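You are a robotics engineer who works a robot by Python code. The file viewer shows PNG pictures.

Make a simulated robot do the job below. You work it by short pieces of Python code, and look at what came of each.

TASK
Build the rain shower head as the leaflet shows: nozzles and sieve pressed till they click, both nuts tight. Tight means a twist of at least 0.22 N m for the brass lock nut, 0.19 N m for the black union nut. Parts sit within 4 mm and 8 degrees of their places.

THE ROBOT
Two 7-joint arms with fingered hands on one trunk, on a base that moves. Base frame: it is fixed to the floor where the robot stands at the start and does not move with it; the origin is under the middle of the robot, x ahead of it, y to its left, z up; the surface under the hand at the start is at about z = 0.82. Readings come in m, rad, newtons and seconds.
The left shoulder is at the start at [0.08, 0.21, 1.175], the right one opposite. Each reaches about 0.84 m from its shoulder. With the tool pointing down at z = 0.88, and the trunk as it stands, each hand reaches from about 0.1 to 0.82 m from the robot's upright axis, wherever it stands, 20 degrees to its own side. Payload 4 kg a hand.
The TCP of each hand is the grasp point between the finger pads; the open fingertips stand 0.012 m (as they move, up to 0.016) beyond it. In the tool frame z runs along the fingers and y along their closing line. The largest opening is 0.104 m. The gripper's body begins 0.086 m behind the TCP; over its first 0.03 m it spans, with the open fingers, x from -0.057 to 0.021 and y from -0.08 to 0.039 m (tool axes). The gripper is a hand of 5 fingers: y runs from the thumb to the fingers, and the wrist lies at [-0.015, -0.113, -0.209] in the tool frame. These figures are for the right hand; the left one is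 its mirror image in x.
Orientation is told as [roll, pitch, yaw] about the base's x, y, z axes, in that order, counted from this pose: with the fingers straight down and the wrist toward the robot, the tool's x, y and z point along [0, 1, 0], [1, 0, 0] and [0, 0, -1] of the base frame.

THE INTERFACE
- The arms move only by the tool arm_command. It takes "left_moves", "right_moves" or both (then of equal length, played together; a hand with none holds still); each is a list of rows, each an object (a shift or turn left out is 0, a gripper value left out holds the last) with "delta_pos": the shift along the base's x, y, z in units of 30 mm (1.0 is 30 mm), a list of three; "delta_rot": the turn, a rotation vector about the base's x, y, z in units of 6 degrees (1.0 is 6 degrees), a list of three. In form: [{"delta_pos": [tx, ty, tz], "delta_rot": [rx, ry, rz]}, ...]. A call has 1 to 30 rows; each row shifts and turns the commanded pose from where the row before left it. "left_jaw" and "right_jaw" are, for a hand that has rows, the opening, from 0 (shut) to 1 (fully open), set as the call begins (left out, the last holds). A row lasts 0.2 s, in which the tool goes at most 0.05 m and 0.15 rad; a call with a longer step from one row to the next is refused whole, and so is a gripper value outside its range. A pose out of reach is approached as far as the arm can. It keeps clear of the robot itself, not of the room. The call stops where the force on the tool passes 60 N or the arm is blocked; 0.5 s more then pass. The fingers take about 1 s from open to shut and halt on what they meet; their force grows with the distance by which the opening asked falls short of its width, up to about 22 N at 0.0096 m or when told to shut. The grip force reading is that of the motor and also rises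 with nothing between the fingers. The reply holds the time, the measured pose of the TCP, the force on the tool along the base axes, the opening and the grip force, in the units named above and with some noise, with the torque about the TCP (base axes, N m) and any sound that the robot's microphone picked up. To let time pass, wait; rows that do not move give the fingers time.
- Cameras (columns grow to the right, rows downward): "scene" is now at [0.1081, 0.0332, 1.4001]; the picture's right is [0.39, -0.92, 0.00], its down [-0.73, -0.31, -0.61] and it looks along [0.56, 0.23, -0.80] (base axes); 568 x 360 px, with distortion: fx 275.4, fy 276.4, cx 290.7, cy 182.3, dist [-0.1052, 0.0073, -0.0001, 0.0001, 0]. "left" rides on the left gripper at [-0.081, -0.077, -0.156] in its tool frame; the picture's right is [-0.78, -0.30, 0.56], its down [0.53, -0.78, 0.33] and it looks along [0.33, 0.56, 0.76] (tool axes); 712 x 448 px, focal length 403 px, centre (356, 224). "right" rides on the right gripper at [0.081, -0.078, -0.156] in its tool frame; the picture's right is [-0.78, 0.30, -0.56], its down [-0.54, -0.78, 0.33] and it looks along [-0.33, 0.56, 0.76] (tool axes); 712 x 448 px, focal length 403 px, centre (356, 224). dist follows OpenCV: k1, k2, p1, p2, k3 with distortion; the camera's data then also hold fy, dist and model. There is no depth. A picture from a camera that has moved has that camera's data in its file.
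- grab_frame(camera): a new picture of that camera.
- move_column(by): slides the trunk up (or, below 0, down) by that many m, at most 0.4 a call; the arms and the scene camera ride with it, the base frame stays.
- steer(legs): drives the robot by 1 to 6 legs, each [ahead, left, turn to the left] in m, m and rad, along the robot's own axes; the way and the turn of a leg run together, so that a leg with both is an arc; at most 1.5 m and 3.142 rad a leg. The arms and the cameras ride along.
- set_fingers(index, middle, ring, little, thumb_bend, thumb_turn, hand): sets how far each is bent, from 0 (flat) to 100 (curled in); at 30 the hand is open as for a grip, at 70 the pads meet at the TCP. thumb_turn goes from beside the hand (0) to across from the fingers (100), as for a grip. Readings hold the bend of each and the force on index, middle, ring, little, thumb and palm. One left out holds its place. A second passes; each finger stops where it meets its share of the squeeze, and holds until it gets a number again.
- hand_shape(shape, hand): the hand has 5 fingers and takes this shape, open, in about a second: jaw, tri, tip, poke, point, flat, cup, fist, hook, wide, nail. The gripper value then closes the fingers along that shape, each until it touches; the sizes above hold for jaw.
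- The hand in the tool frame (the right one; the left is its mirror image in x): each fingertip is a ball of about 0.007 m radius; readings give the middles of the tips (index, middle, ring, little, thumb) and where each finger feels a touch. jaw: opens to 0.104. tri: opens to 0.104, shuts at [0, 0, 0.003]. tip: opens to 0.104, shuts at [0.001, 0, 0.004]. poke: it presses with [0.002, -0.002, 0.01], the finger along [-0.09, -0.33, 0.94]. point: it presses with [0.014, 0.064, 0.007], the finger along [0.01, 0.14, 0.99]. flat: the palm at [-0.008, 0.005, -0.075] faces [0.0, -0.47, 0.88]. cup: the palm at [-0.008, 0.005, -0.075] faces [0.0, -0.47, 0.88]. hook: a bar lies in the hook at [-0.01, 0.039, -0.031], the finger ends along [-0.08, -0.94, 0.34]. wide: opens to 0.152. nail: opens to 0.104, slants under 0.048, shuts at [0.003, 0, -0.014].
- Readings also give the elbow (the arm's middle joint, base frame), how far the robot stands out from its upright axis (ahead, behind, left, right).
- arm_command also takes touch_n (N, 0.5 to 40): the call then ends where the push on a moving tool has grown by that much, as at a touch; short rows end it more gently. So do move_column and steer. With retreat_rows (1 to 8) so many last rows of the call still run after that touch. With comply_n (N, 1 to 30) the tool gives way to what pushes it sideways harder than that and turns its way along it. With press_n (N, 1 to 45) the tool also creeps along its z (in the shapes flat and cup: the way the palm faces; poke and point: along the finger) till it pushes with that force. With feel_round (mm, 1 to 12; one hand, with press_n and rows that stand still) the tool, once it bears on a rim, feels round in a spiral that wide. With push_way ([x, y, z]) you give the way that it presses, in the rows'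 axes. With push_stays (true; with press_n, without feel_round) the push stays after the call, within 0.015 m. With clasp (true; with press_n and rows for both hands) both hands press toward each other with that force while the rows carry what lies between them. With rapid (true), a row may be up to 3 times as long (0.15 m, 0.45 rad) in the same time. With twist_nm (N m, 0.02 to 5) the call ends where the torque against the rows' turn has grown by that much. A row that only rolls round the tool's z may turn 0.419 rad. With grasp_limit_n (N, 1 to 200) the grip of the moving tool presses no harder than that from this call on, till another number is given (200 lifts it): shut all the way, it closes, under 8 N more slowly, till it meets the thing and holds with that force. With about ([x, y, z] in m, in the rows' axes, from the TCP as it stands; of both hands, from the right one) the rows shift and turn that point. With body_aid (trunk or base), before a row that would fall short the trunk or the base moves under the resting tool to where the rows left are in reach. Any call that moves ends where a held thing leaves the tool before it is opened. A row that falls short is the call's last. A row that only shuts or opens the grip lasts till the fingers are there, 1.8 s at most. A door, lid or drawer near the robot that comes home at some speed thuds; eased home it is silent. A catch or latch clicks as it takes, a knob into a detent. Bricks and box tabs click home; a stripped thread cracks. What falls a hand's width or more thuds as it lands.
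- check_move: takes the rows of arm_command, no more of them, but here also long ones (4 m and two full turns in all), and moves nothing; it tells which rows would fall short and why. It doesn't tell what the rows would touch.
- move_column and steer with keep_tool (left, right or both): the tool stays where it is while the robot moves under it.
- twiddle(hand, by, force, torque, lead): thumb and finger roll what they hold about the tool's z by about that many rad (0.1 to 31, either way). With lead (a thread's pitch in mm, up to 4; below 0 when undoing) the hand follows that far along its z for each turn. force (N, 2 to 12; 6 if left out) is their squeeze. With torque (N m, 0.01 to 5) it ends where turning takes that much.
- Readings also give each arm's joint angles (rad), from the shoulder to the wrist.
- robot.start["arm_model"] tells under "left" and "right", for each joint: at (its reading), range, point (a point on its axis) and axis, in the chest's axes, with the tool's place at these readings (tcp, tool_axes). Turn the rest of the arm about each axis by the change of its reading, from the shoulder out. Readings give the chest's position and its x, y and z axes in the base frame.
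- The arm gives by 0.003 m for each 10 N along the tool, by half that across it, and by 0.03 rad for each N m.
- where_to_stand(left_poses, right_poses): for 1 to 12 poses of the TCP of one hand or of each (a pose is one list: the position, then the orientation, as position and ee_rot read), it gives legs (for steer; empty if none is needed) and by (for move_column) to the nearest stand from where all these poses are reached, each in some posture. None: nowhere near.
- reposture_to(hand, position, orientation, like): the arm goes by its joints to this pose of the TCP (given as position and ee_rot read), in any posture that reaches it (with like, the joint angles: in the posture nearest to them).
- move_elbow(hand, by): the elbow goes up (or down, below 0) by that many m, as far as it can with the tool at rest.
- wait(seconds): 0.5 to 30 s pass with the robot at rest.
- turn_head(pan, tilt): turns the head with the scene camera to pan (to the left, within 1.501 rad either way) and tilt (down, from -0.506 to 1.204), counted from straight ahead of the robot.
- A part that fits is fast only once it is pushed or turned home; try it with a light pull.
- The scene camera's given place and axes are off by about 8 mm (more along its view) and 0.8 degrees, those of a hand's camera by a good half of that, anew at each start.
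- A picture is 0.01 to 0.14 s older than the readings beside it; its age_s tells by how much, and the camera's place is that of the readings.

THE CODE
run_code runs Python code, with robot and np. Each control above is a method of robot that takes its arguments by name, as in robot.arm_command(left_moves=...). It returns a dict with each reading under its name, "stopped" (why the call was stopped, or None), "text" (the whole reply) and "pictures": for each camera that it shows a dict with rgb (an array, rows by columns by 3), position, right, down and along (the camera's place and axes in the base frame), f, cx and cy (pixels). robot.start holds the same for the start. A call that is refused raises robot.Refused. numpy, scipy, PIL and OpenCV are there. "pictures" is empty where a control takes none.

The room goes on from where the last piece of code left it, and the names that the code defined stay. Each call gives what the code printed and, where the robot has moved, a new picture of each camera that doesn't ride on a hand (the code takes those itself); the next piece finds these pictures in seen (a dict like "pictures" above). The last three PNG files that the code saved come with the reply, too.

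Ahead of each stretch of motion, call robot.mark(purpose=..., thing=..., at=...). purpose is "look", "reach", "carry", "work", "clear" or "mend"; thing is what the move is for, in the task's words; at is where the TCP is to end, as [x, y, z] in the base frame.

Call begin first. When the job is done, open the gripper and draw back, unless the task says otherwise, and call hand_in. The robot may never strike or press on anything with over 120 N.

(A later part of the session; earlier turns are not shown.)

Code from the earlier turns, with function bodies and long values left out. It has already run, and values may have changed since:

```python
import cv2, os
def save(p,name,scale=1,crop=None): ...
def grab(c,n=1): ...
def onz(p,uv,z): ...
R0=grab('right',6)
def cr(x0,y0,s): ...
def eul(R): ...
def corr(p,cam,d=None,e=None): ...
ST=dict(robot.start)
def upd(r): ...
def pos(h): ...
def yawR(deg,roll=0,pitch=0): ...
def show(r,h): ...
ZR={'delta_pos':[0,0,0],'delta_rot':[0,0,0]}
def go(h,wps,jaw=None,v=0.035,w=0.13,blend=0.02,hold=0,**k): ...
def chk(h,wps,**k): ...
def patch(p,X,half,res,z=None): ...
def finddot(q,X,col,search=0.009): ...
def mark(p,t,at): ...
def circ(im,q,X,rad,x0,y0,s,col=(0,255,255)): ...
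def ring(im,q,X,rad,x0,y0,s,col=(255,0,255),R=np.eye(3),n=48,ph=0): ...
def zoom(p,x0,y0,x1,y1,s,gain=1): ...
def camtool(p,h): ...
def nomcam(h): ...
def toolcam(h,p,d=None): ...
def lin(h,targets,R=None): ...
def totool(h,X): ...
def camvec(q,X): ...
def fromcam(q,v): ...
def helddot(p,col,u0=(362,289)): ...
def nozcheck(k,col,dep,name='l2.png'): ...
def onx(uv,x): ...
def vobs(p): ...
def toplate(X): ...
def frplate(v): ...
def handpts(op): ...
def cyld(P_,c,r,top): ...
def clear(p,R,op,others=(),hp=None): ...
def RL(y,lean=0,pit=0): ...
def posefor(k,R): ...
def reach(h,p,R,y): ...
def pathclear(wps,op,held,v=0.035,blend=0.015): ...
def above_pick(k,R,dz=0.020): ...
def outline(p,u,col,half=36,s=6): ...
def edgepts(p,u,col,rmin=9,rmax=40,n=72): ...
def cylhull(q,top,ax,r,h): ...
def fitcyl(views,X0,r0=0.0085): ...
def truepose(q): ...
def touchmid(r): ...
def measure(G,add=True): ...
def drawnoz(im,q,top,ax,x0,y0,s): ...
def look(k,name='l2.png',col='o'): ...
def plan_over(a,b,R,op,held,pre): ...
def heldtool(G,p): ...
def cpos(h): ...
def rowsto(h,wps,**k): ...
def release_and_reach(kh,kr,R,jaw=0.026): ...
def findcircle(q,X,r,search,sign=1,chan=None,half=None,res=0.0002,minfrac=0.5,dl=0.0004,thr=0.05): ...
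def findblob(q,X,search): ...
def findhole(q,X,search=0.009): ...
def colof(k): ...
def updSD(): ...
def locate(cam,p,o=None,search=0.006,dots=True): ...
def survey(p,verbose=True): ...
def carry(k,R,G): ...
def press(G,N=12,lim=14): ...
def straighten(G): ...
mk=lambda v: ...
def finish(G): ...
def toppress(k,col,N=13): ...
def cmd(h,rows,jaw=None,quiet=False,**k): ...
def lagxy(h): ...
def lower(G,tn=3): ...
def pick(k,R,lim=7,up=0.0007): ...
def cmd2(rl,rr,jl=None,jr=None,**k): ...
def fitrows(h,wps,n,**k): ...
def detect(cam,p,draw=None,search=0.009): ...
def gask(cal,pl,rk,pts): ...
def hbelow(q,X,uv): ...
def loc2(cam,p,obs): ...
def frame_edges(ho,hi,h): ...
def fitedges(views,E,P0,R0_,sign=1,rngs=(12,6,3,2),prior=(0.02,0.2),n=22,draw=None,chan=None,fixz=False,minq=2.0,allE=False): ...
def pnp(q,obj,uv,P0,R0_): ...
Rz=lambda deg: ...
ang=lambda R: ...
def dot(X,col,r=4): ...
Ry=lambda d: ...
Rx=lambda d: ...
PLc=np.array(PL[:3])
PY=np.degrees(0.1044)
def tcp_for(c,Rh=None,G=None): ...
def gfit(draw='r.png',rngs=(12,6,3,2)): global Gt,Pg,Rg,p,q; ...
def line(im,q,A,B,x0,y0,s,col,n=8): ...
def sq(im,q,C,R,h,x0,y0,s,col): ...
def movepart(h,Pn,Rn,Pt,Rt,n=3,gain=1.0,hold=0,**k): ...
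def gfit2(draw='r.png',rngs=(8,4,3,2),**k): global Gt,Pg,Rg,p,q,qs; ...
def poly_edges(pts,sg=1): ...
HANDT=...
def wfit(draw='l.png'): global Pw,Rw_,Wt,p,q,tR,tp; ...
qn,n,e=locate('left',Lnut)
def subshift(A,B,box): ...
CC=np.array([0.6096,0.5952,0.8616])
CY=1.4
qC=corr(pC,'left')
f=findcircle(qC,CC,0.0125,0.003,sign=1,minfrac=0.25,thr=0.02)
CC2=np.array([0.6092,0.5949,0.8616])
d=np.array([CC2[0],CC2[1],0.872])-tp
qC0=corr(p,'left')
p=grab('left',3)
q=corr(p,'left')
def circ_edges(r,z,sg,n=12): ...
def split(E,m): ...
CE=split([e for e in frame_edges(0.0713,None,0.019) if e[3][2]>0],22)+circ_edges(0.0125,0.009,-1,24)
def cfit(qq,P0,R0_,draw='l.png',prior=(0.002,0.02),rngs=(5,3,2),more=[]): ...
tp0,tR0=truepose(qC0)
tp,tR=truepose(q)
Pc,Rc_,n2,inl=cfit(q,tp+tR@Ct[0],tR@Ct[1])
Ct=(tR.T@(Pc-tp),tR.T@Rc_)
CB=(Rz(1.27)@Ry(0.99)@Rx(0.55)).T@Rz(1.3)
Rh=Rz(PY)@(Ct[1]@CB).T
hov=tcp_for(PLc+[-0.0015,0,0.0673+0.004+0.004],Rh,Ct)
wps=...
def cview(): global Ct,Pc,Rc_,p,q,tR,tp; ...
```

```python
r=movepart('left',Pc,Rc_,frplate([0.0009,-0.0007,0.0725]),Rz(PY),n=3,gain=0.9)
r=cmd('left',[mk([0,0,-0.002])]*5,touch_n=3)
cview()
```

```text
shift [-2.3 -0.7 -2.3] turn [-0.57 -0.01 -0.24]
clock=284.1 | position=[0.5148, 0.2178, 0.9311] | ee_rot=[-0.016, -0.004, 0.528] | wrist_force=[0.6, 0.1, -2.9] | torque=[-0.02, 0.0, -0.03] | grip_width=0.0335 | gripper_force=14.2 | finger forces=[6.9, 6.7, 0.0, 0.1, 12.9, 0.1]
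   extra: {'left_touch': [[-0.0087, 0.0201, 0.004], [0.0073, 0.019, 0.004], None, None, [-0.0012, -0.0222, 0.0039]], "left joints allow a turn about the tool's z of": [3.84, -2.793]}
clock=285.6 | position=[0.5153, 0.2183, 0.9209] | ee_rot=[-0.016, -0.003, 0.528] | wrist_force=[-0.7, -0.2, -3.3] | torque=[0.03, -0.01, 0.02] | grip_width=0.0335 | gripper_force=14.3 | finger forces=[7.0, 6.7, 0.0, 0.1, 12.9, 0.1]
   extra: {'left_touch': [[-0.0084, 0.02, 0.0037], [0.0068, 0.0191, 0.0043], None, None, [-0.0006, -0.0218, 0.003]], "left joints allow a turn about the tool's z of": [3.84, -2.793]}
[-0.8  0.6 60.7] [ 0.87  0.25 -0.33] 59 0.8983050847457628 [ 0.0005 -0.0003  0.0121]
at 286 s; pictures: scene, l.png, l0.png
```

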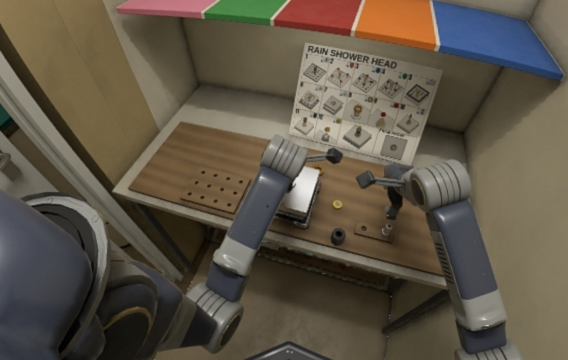

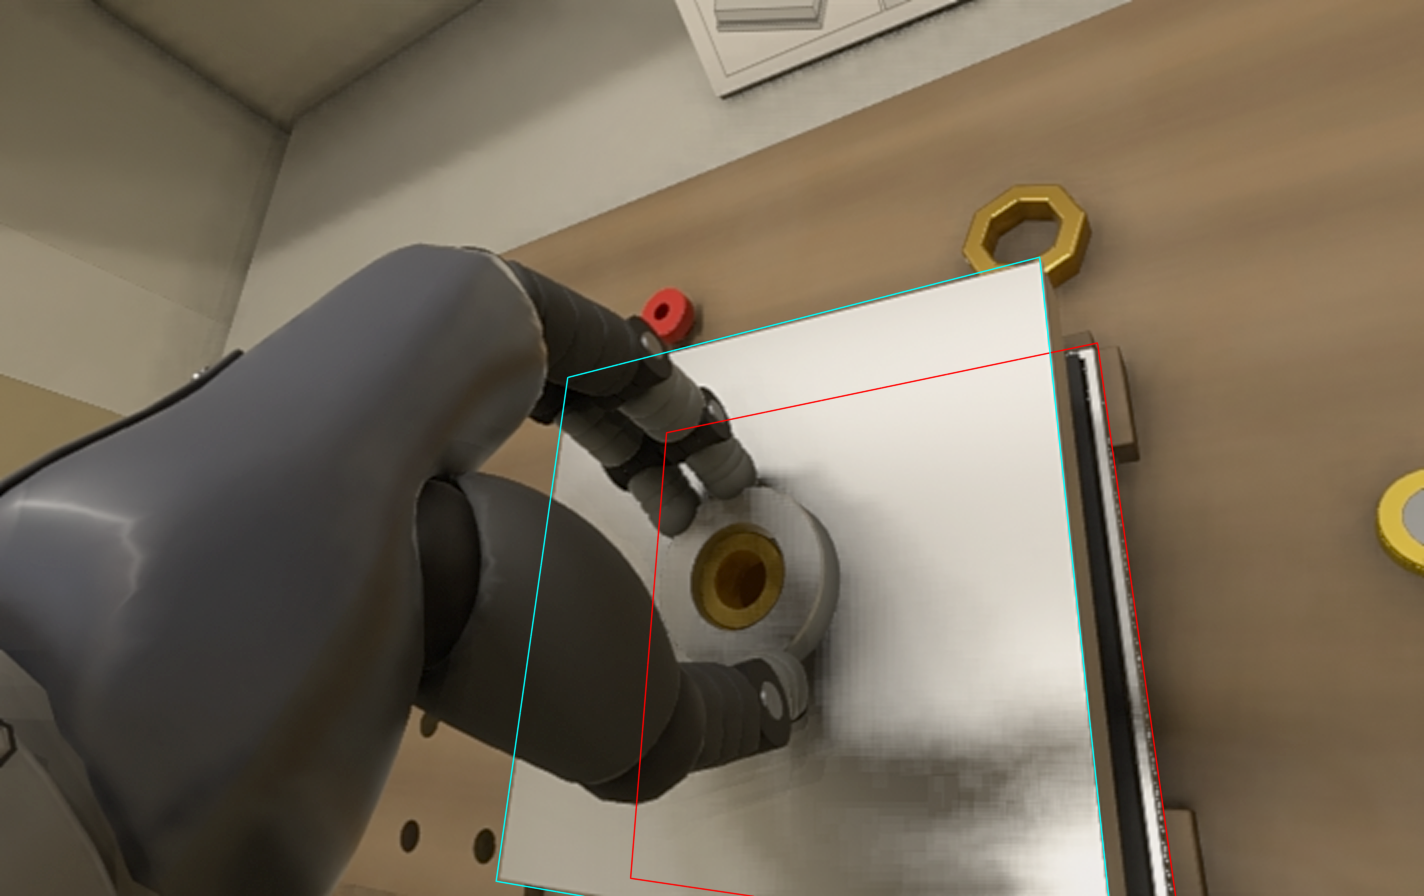

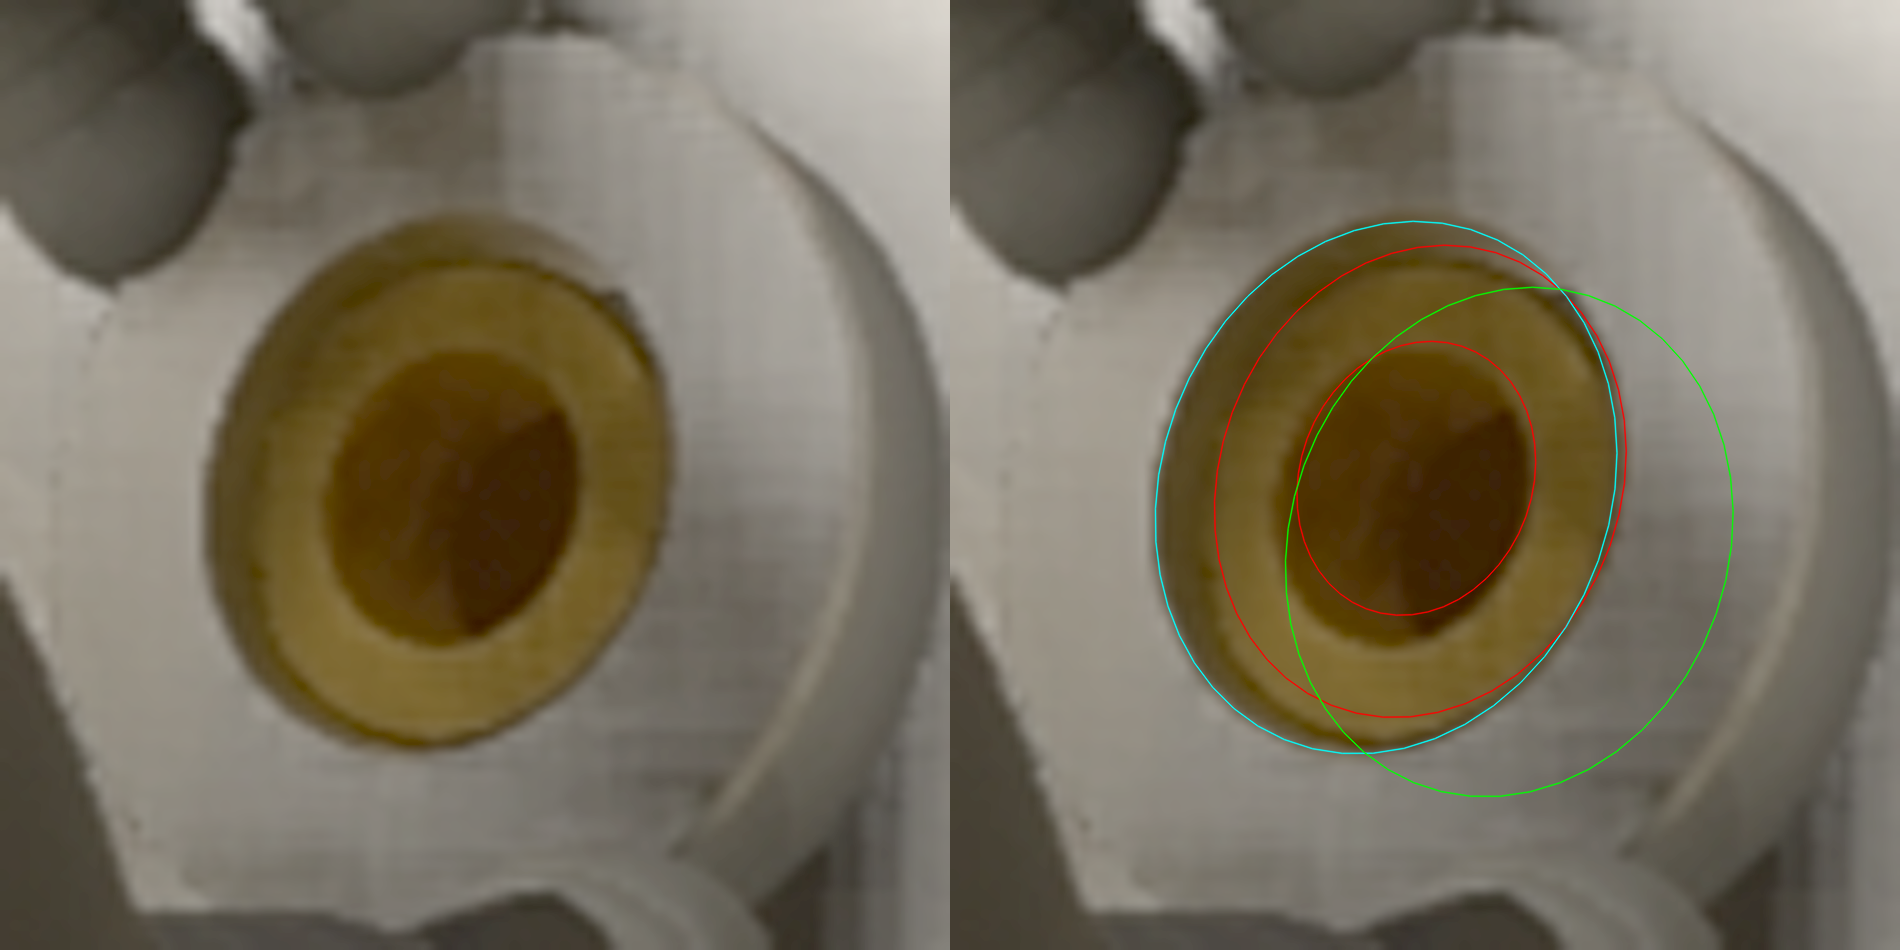

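```python
r=cmd('left',[{'delta_pos':[0,0,-0.002/0.03],'delta_rot':[-0.03,0,0]}]*3+[mk([0,0,-0.004])]*5+[mk([0,0,-0.002])]*8,touch_n=5)
cview()
Ra=grab('right',5); save(zoom(Ra,0,0,200,220,5,1.5),'r.png')
```

```text
clock=288.9 | position=[0.5147, 0.2179, 0.8886] | ee_rot=[-0.026, -0.001, 0.526] | wrist_force=[-0.1, -0.1, -0.8] | torque=[-0.01, 0.0, 0.02] | grip_width=0.0335 | gripper_force=13.6 | finger forces=[7.4, 7.1, 0.0, 0.0, 13.1, 0.1]
   STOP: stopped in row 14 (left hand): the force on the tool changed by as much as was asked; the commanded pose now lies on the row's line, as far along as the tool got
   extra: {'left_touch': [[-0.0076, 0.0197, 0.004], [0.0075, 0.0187, 0.0038], None, None, [0.0, -0.0223, 0.0029]], "left joints allow a turn about the tool's z of": [3.84, -2.618], 'stopped in row 14 (left hand)': "the force on the tool changed by as much as was asked; the commanded pose now lies on the row's line, as far along as the tool got"}
[-1.8  0.4 29.4] [-0.63 -0.51 -0.72] 53 0.8679245283018868 [ 0.0005 -0.0001  0.0128]
at 289 s; pictures: scene, l.png, l0.png, r.png
```

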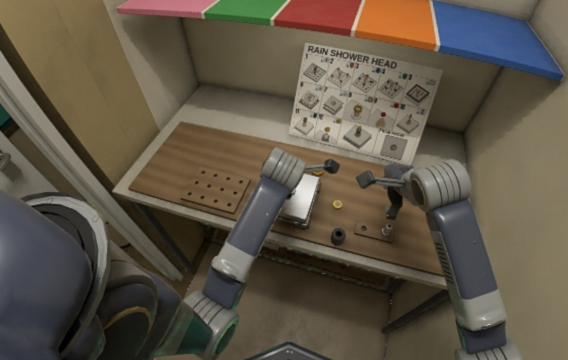

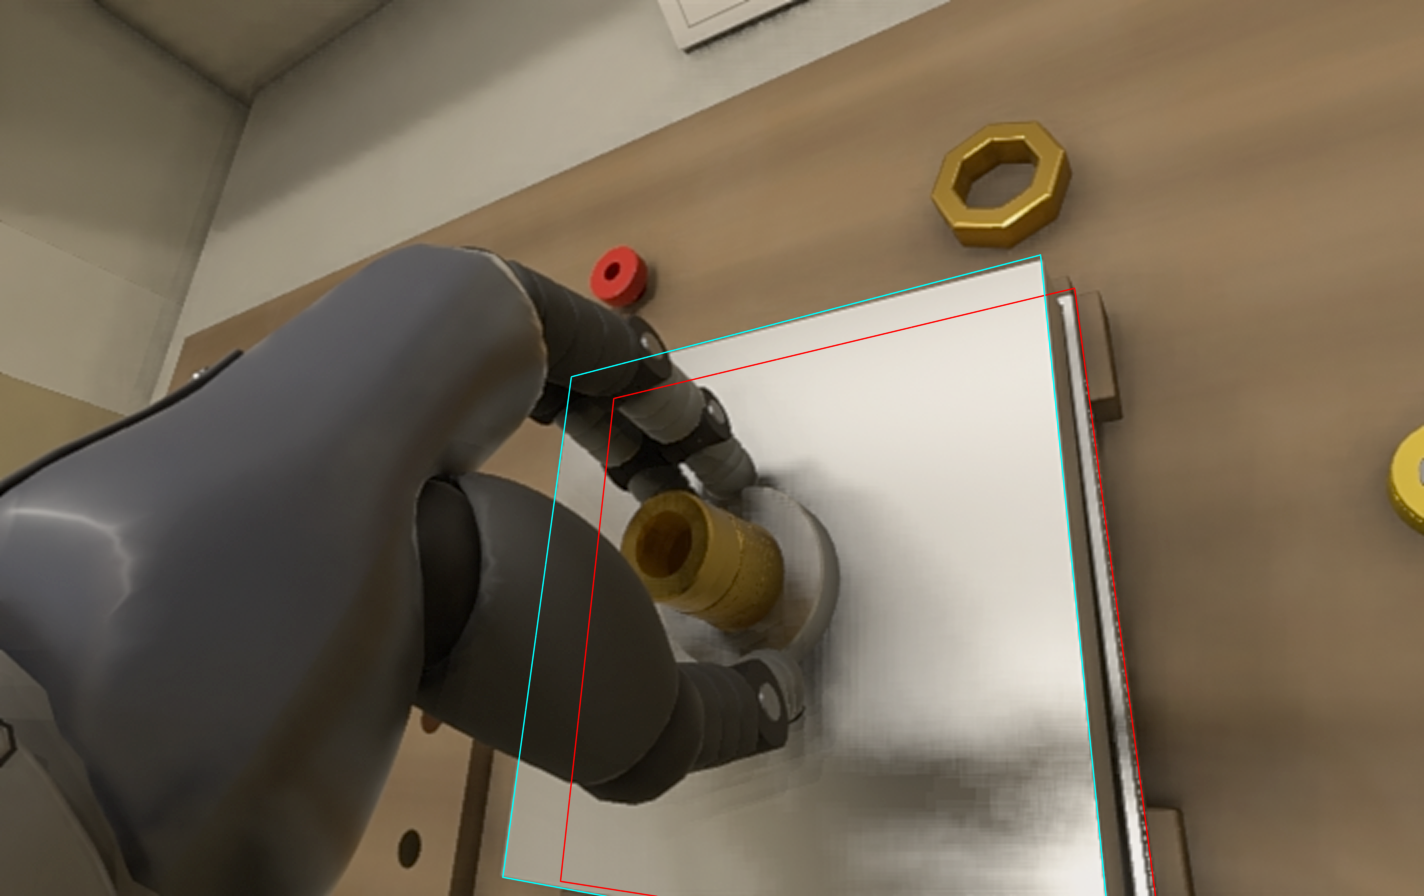

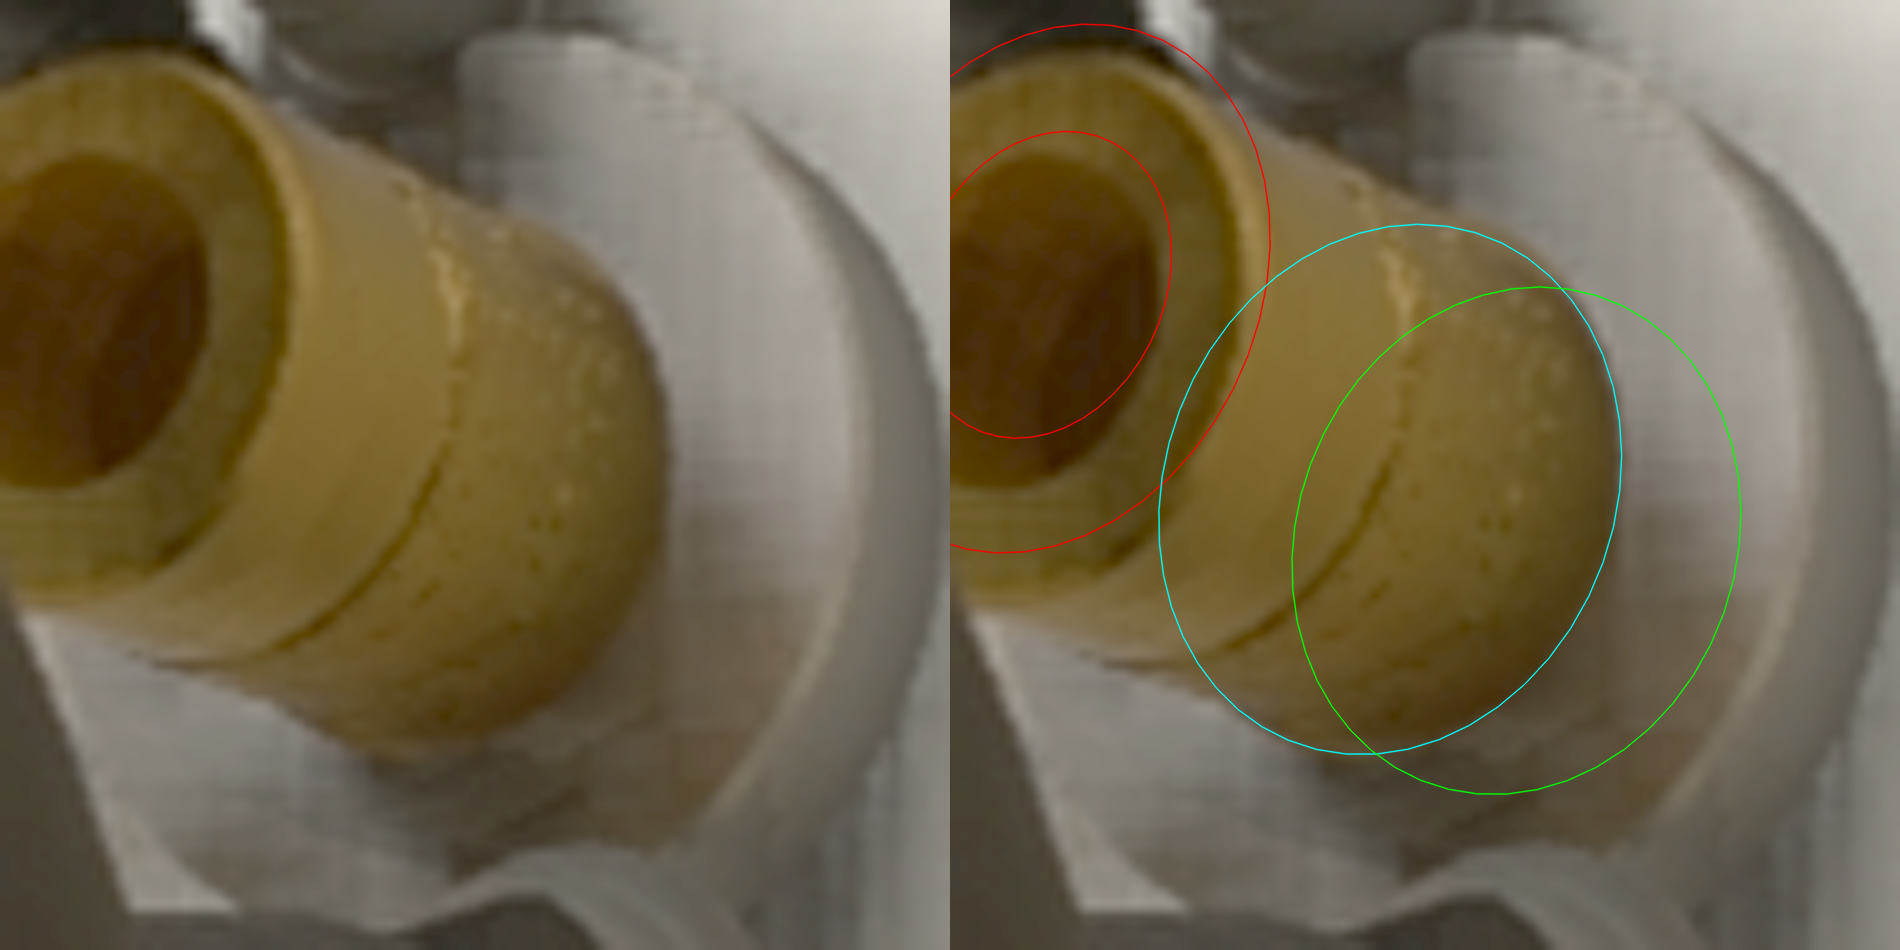

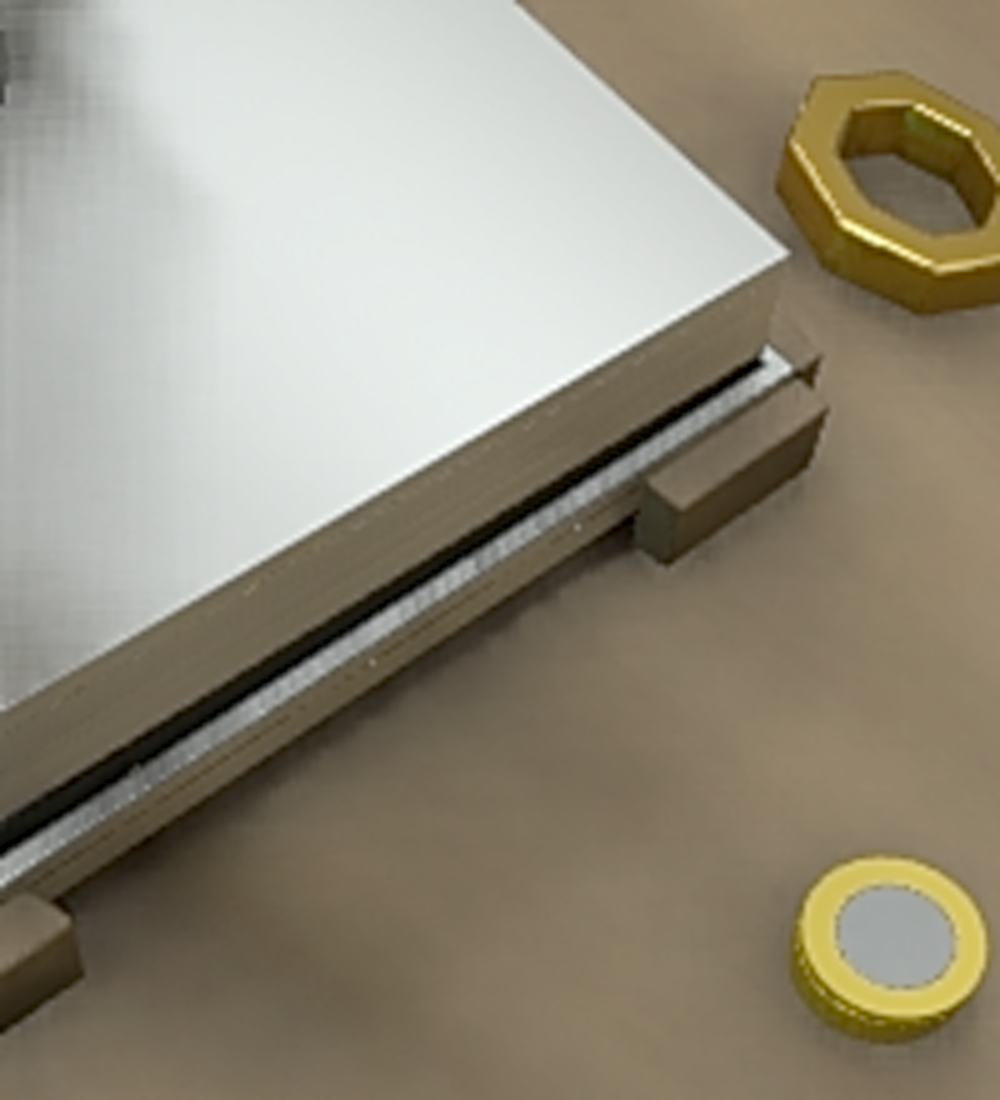

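```python
qR=corr(Ra,'right'); qLc=q
NUT=np.array([0.6444,0.1727,0.8443])
ims=[]
for qq in (qR,qLc,qn,corr(R0,'right')):
    im,_=patch(qq,NUT,0.032,0.0001); im=np.ascontiguousarray(im)
    for rr in (0.0125,0.02): cv2.circle(im,(320,320),int(rr*1e4),(255,0,0),1,cv2.LINE_AA)
    ims.append(im)
save(np.vstack([np.hstack(ims[:2]),np.hstack(ims[2:])]),'l.png')
```

```text
at 289 s; pictures: l.png
```

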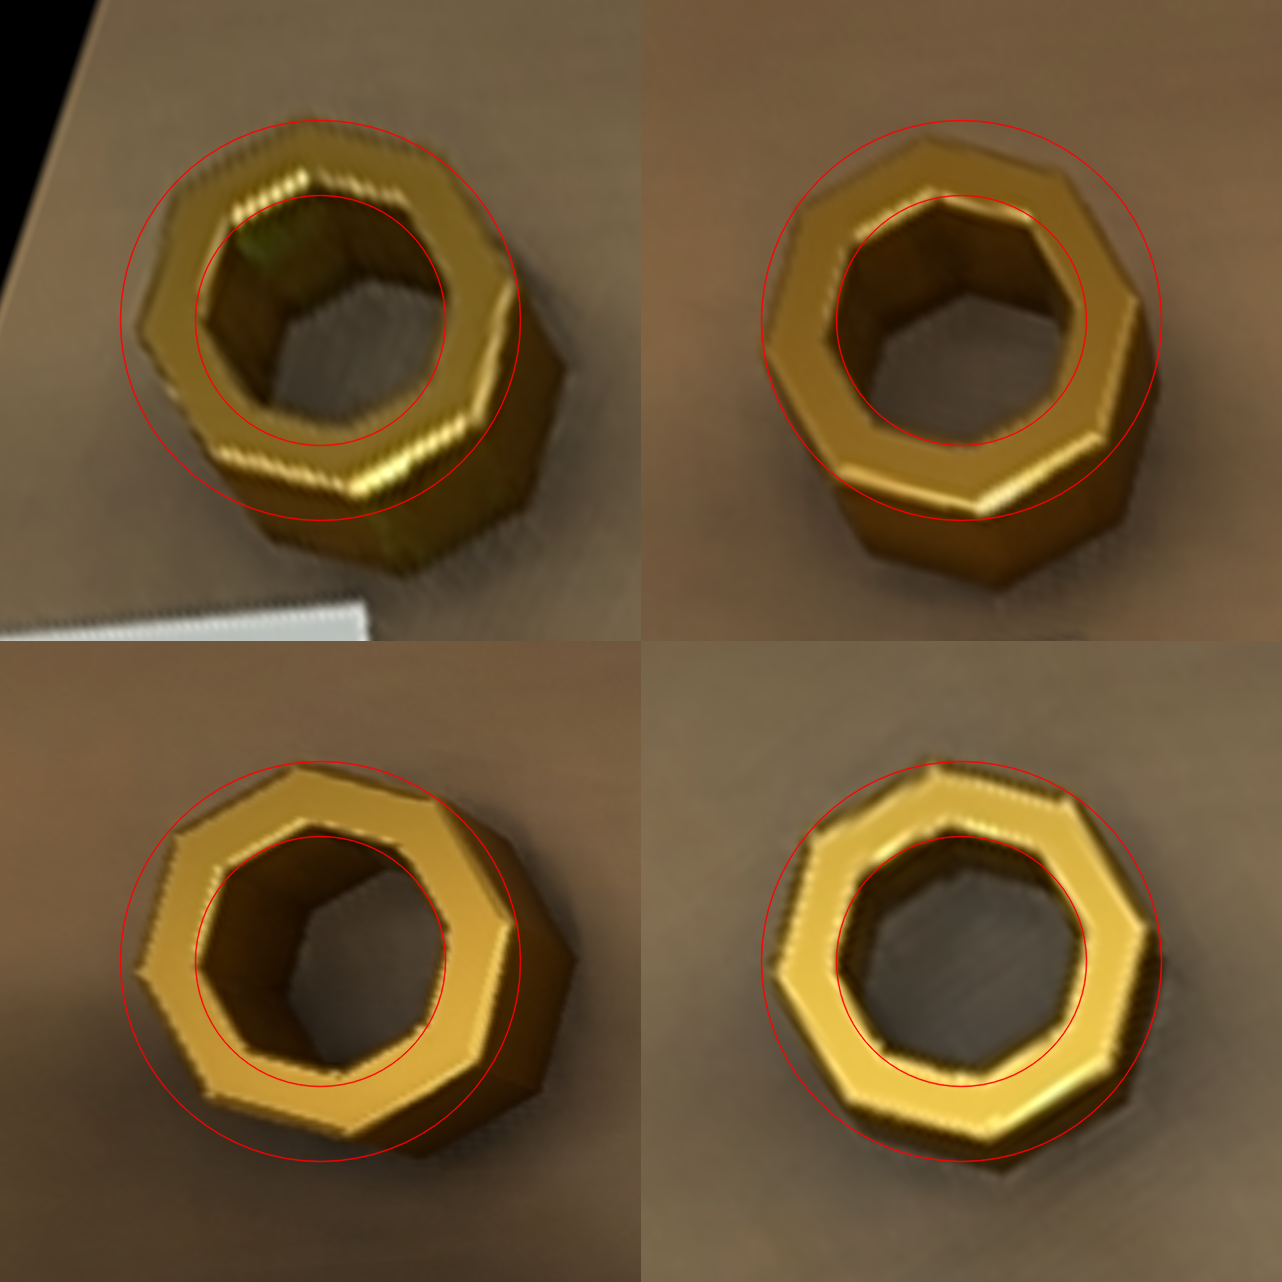

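```python
NUT=np.array([0.6452,0.1727,0.8445]); NY=-59.3
mark('clear','cover',pos('left')+[0,0,0.055])
r=cmd('left',[ZR]*2+[mk([0,0,z]) for z in (0.005,0.015,0.022,0.014)],jaw=0.06)
pK=grab('left',4); save(pK,'l0.png',2)
mark('reach','brass lock nut',NUT+[0,0,0.001])
r=upd(robot.hand_shape(shape='tip',hand='left'))
wps=[(np.array([0.635,0.178,0.945]),yawR(NY+12)),(NUT+[-0.001,0,0.028],yawR(NY))]
chk('left',wps+[(NUT,yawR(NY))])
r=go('left',wps,jaw=0.05,v=0.03,w=0.14,blend=0.015)
p=grab('left',4); q=corr(p,'left'); q['hand']='left'; tp,tR=truepose(q); save(p,'l.png',2); print(ST['left_fingertips'])
im,_=patch(q,NUT,0.032,0.0001); im=np.ascontiguousarray(im)
for rr in (0.0125,0.01925): cv2.circle(im,(320,320),int(rr*1e4),(255,0,0),1,cv2.LINE_AA)
save(im,'p.png')
```

```text
clock=291.4 | position=[0.5139, 0.2149, 0.9448] | ee_rot=[-0.026, -0.001, 0.526] | wrist_force=[0.0, 0.3, -0.6] | torque=[0.01, -0.02, 0.01] | grip_width=0.0613 | gripper_force=0.0 | finger forces=[0.1, 0.0, 0.1, 0.0, 0.0, 0.0]
   extra: {"left joints allow a turn about the tool's z of": [3.84, -2.793]}
every row is in reach
left fingertips at the last pose, as now bent (base frame): [[0.674, 0.125, 0.841], [0.651, 0.181, 0.891], [0.663, 0.192, 0.9], [0.672, 0.199, 0.906], [0.615, 0.224, 0.842]]
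clock=296.1 | position=[0.6451, 0.1731, 0.8743] | ee_rot=[-0.002, 0.003, -1.034] | wrist_force=[-0.2, 0.7, -0.9] | torque=[-0.02, 0.02, -0.01] | grip_width=0.0498 | gripper_force=0.2 | finger forces=[0.0, 0.0, 0.0, 0.1, 0.0, 0.0]
   extra: {"left joints allow a turn about the tool's z of": [0.349, -2.443]}
[[0.0002, 0.0316, 0.0046], [0.0096, -0.0035, -0.0472], [0.0254, -0.0066, -0.0563], [0.0354, -0.0084, -0.0625], [-0.0008, -0.0326, 0.003]]
at 296 s; pictures: scene, l0.png, l.png, p.png
```

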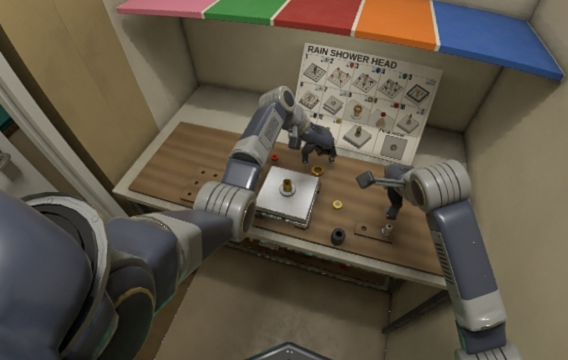

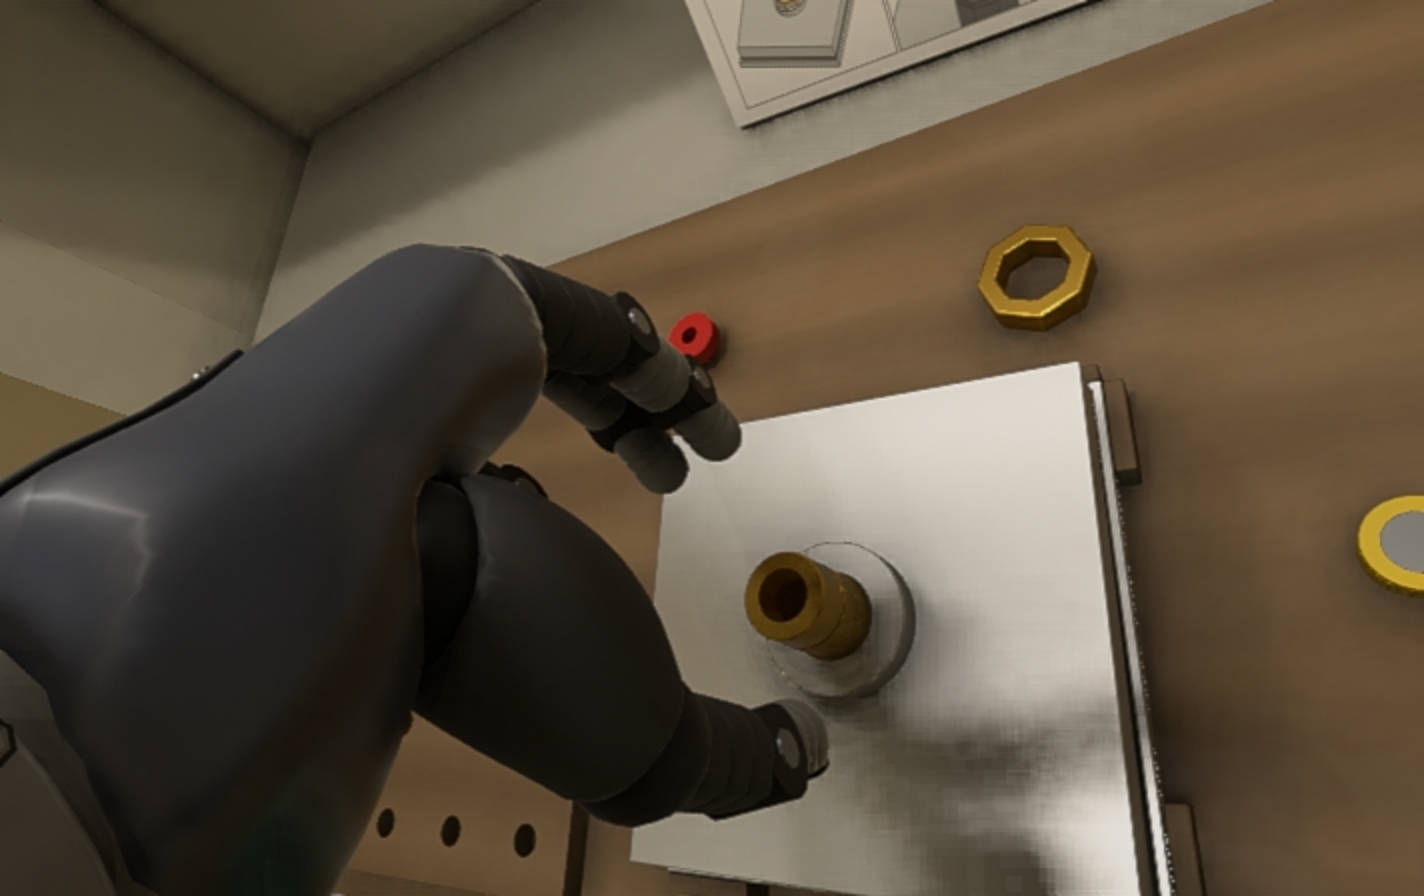

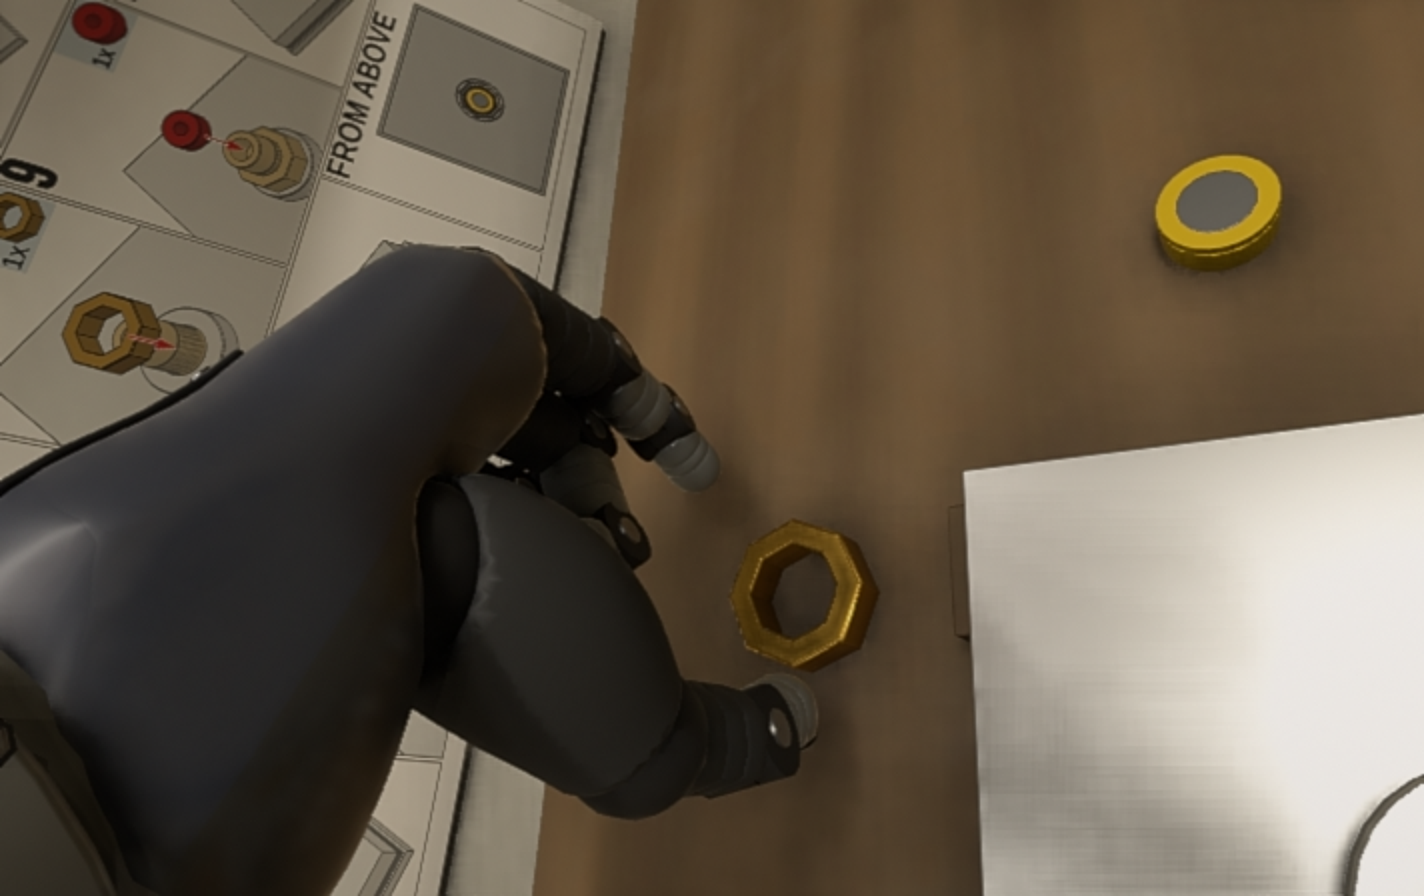

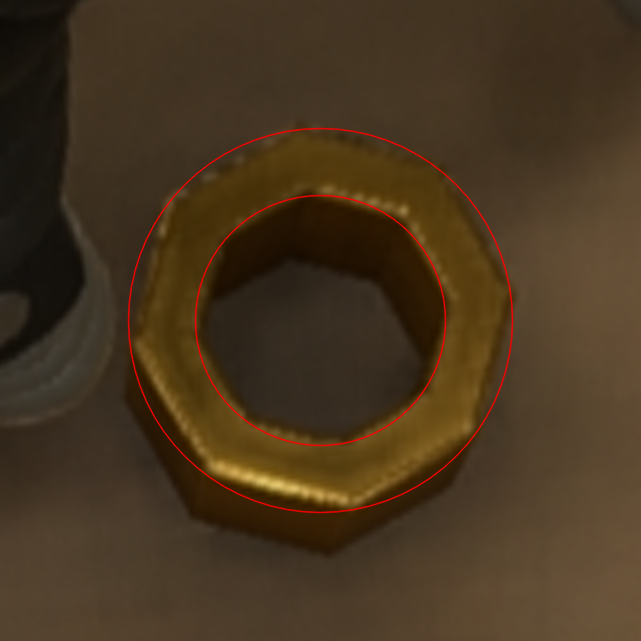

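```python
d=np.array([0.6455,0.1724,0.853])+yawR(NY)@[0.0003,0.0006,0]-tp; print(d)
r=cmd('left',[mk(d*f) for f in(0.35,0.4,0.25)],jaw=0.046)
r=cmd('left',[mk([0,0,-0.0016])]*7,touch_n=2.5)
p=grab('left',2); q0=corr(p,'left'); q0['hand']='left'
r=cmd('left',[ZR]*3,jaw=0.0,grasp_limit_n=7); print(ST['left_fingertips'])
p=grab('left',2); q1=corr(p,'left'); q1['hand']='left'
mark('carry','brass lock nut',PLc+[0,0,0.066])
r=cmd('left',[mk([0,0,z]) for z in (0.004,0.008,0.012,0.008)])
p=grab('left',3); q=corr(p,'left'); q['hand']='left'
save(np.hstack([zoom(x,320,215,440,365,5,1.5) for x in(q0,q1,q)]),'l.png')
```

```text
[ 0.0004 -0.0019 -0.0218]
clock=297.3 | position=[0.6446, 0.1719, 0.8511] | ee_rot=[-0.002, 0.003, -1.034] | wrist_force=[0.1, -0.2, -0.5] | torque=[-0.01, 0.0, 0.01] | grip_width=0.0452 | gripper_force=0.1 | finger forces=[0.1, 0.1, 0.0, 0.0, 0.0, 0.1]
   extra: {"left joints allow a turn about the tool's z of": [0.175, -2.443]}
clock=299.2 | position=[0.6465, 0.1709, 0.8449] | ee_rot=[-0.002, 0.003, -1.034] | wrist_force=[-0.5, 0.0, -0.3] | torque=[0.02, 0.03, 0.02] | grip_width=0.0462 | gripper_force=0.0 | finger forces=[0.2, 0.1, 0.1, 0.1, 0.1, 0.0]
   STOP: stopped in row 7 (left hand): the force on the tool changed by as much as was asked; the commanded pose now lies on the row's line, as far along as the tool got
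   extra: {"left joints allow a turn about the tool's z of": [0.175, -2.443], 'stopped in row 7 (left hand)': "the force on the tool changed by as much as was asked; the commanded pose now lies on the row's line, as far along as the tool got"}
clock=301.3 | position=[0.6462, 0.1707, 0.8445] | ee_rot=[-0.002, 0.003, -1.034] | wrist_force=[0.3, -0.8, 0.7] | torque=[0.0, -0.03, 0.0] | grip_width=0.0317 | gripper_force=7.0 | finger forces=[7.5, 0.0, 0.0, 0.1, 6.6, 0.1]
   extra: {'left_mean force': [0.03, -0.27, 0.48], 'left_touch': [[0.0002, 0.0159, 0.0054], None, None, None, [0.0, -0.0209, 0.0033]], 'right_mean force': [0.09, 0.03, -0.06], "left joints allow a turn about the tool's z of": [0.175, -2.443]}
[[-0.0003, 0.0203, 0.0042], [0.0078, -0.0038, -0.0563], [0.0248, -0.0069, -0.0627], [0.0355, -0.0073, -0.0686], [0.0003, -0.0261, 0.0033]]
clock=302.5 | position=[0.6468, 0.172, 0.8747] | ee_rot=[0.0, 0.003, -1.034] | wrist_force=[0.1, 0.8, -0.5] | torque=[0.0, 0.02, 0.02] | grip_width=0.0316 | gripper_force=7.2 | finger forces=[6.4, 0.1, 0.0, 0.0, 6.5, 0.1]
   extra: {'left_touch': [[-0.0002, 0.0158, 0.0036], None, None, None, [0.0002, -0.0202, 0.0025]], "left joints allow a turn about the tool's z of": [0.349, -2.443]}
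at 303 s; pictures: scene, l.png
```

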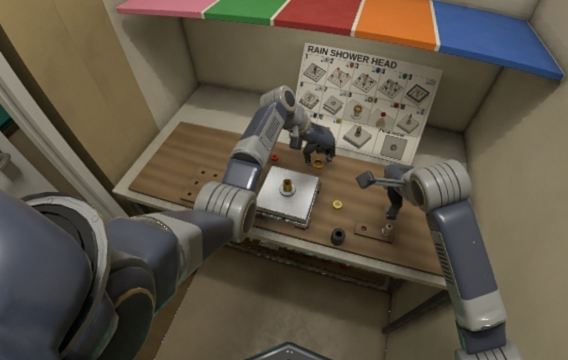

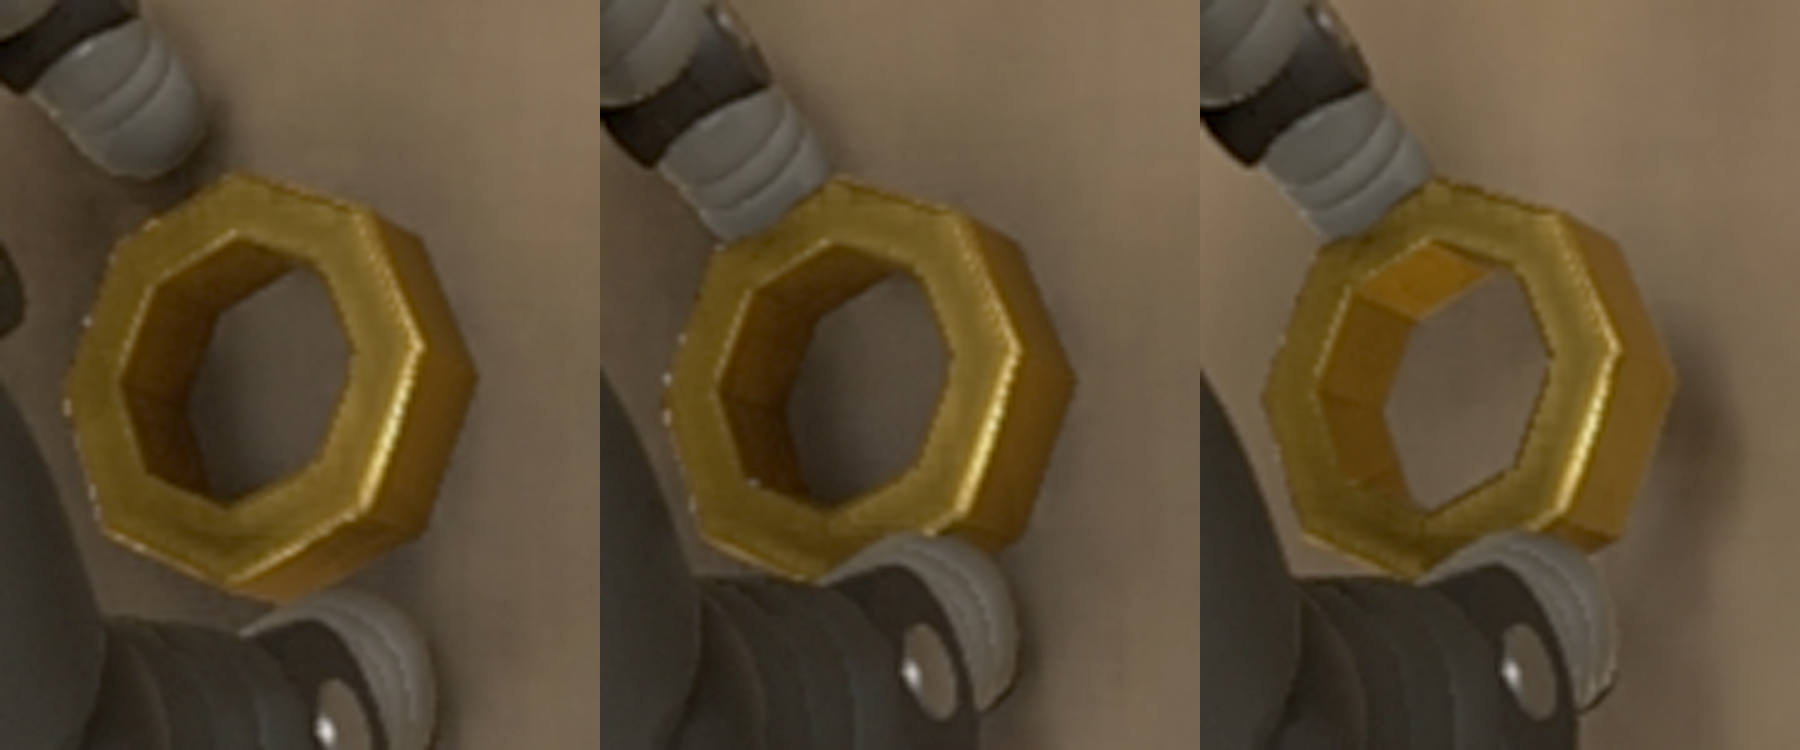

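```python
c=cr(320,215,5)
def octedges(af,z,sg,ph=22.5,m=4):
    pts=[[af/2/np.cos(np.pi/8)*np.cos(np.radians(ph+45*k)),af/2/np.cos(np.pi/8)*np.sin(np.radians(ph+45*k)),z] for k in range(8)]
    pts=np.array(pts); E=[]
    for i in range(8):
        a,b=pts[i],pts[(i+1)%8]; n=(a+b)/2*[1,1,0]; n=n/np.linalg.norm(n)*sg; E.append((a+(b-a)*0.2,b-(b-a)*0.2,n,np.array([0,0,1.])))
    return split(E,m)
uv=[c(u-600,v) for u,v in[(833,178),(957,212),(1018,347),(962,515),(822,583),(703,535),(665,400),(718,250)]]
X=onz(q1,np.array(uv),0.8445); cN=X.mean(0); tp1,tR1=truepose(q1); print(cN,np.linalg.norm(X-cN,axis=1).round(4),tR1.T@(cN-tp1))
uv=[c(u-600,v) for u,v in[(830,240),(915,265),(950,355),(915,465),(825,512),(748,480),(720,393),(752,290)]]
X=onz(q1,np.array(uv),0.8445); print(X.mean(0),np.linalg.norm(X-X.mean(0),axis=1).round(4))
Nt=tR1.T@((cN+X.mean(0))/2-tp1)
STEM=PLc+[-0.0005,0.0003,0.0673]; Rh=yawR(-30)
hov=STEM+[-0.001,0,0.0115+0.005]-Rh@Nt; print(hov)
r=go('left',[(np.array([0.635,0.176,0.925]),yawR(-52)),(hov+[0.02,-0.005,0.014],Rh),(hov+[0,0,0.008],Rh),(hov,Rh)],v=0.024,blend=0.012,hold=1)
def nview(zb=0.011,rb=0.0118,top=None):
    global p,q,tp,tR
    p=grab('left',4); q=corr(p,'left'); q['hand']='left'; tp,tR=truepose(q); N_=tp+tR@Nt
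    print('part top',np.round((N_-STEM)*1e3,1))
    x0,y0,s=318,225,7; im=zoom(q,x0,y0,x0+125,y0+130,s,1.6); im2=im.copy(); ring(im2,q,STEM,0.007,x0,y0,s,(255,0,0)); ring(im2,q,STEM,0.0112,x0,y0,s,(255,0,0)); ring(im2,q,N_,rb,x0,y0,s,(0,255,255)); ring(im2,q,N_+tR@[0,0,zb],rb,x0,y0,s,(0,255,0))
    save(np.hstack([im,im2]),'l0.png')
nview()
im=zoom(q,0,0,712,448,2,1.3); sq(im,q,PLc+[0,0,0.003],Rz(PY),0.075,0,0,2,(255,0,0)); sq(im,q,PLc+[0,0,0.028],Rz(PY),0.0713,0,0,2,(0,255,255)); save(im,'l.png')
```

```text
[0.6448 0.173  0.8445] [0.0187 0.0188 0.019  0.019  0.0184 0.0191 0.0185 0.0188] [-0.0005 -0.0025 -0.0009]
[0.6449 0.173  0.8445] [0.0126 0.0126 0.0124 0.0126 0.0124 0.0124 0.0121 0.0126]
[0.517  0.2176 0.9293]
clock=304.7 | position=[0.5171, 0.2185, 0.9286] | ee_rot=[0.001, -0.002, -0.523] | wrist_force=[0.2, 1.2, -0.8] | torque=[-0.01, -0.01, -0.02] | grip_width=0.0316 | gripper_force=7.5 | finger forces=[6.3, 0.0, 0.0, 0.0, 6.3, 0.0]
   extra: {'left_touch': [[0.0008, 0.016, 0.0038], None, None, None, [-0.0003, -0.0197, 0.003]], "left joints allow a turn about the tool's z of": [2.793, -3.84]}
part top [ 1.   0.6 15.5]
at 305 s; pictures: scene, l0.png, l.png
```

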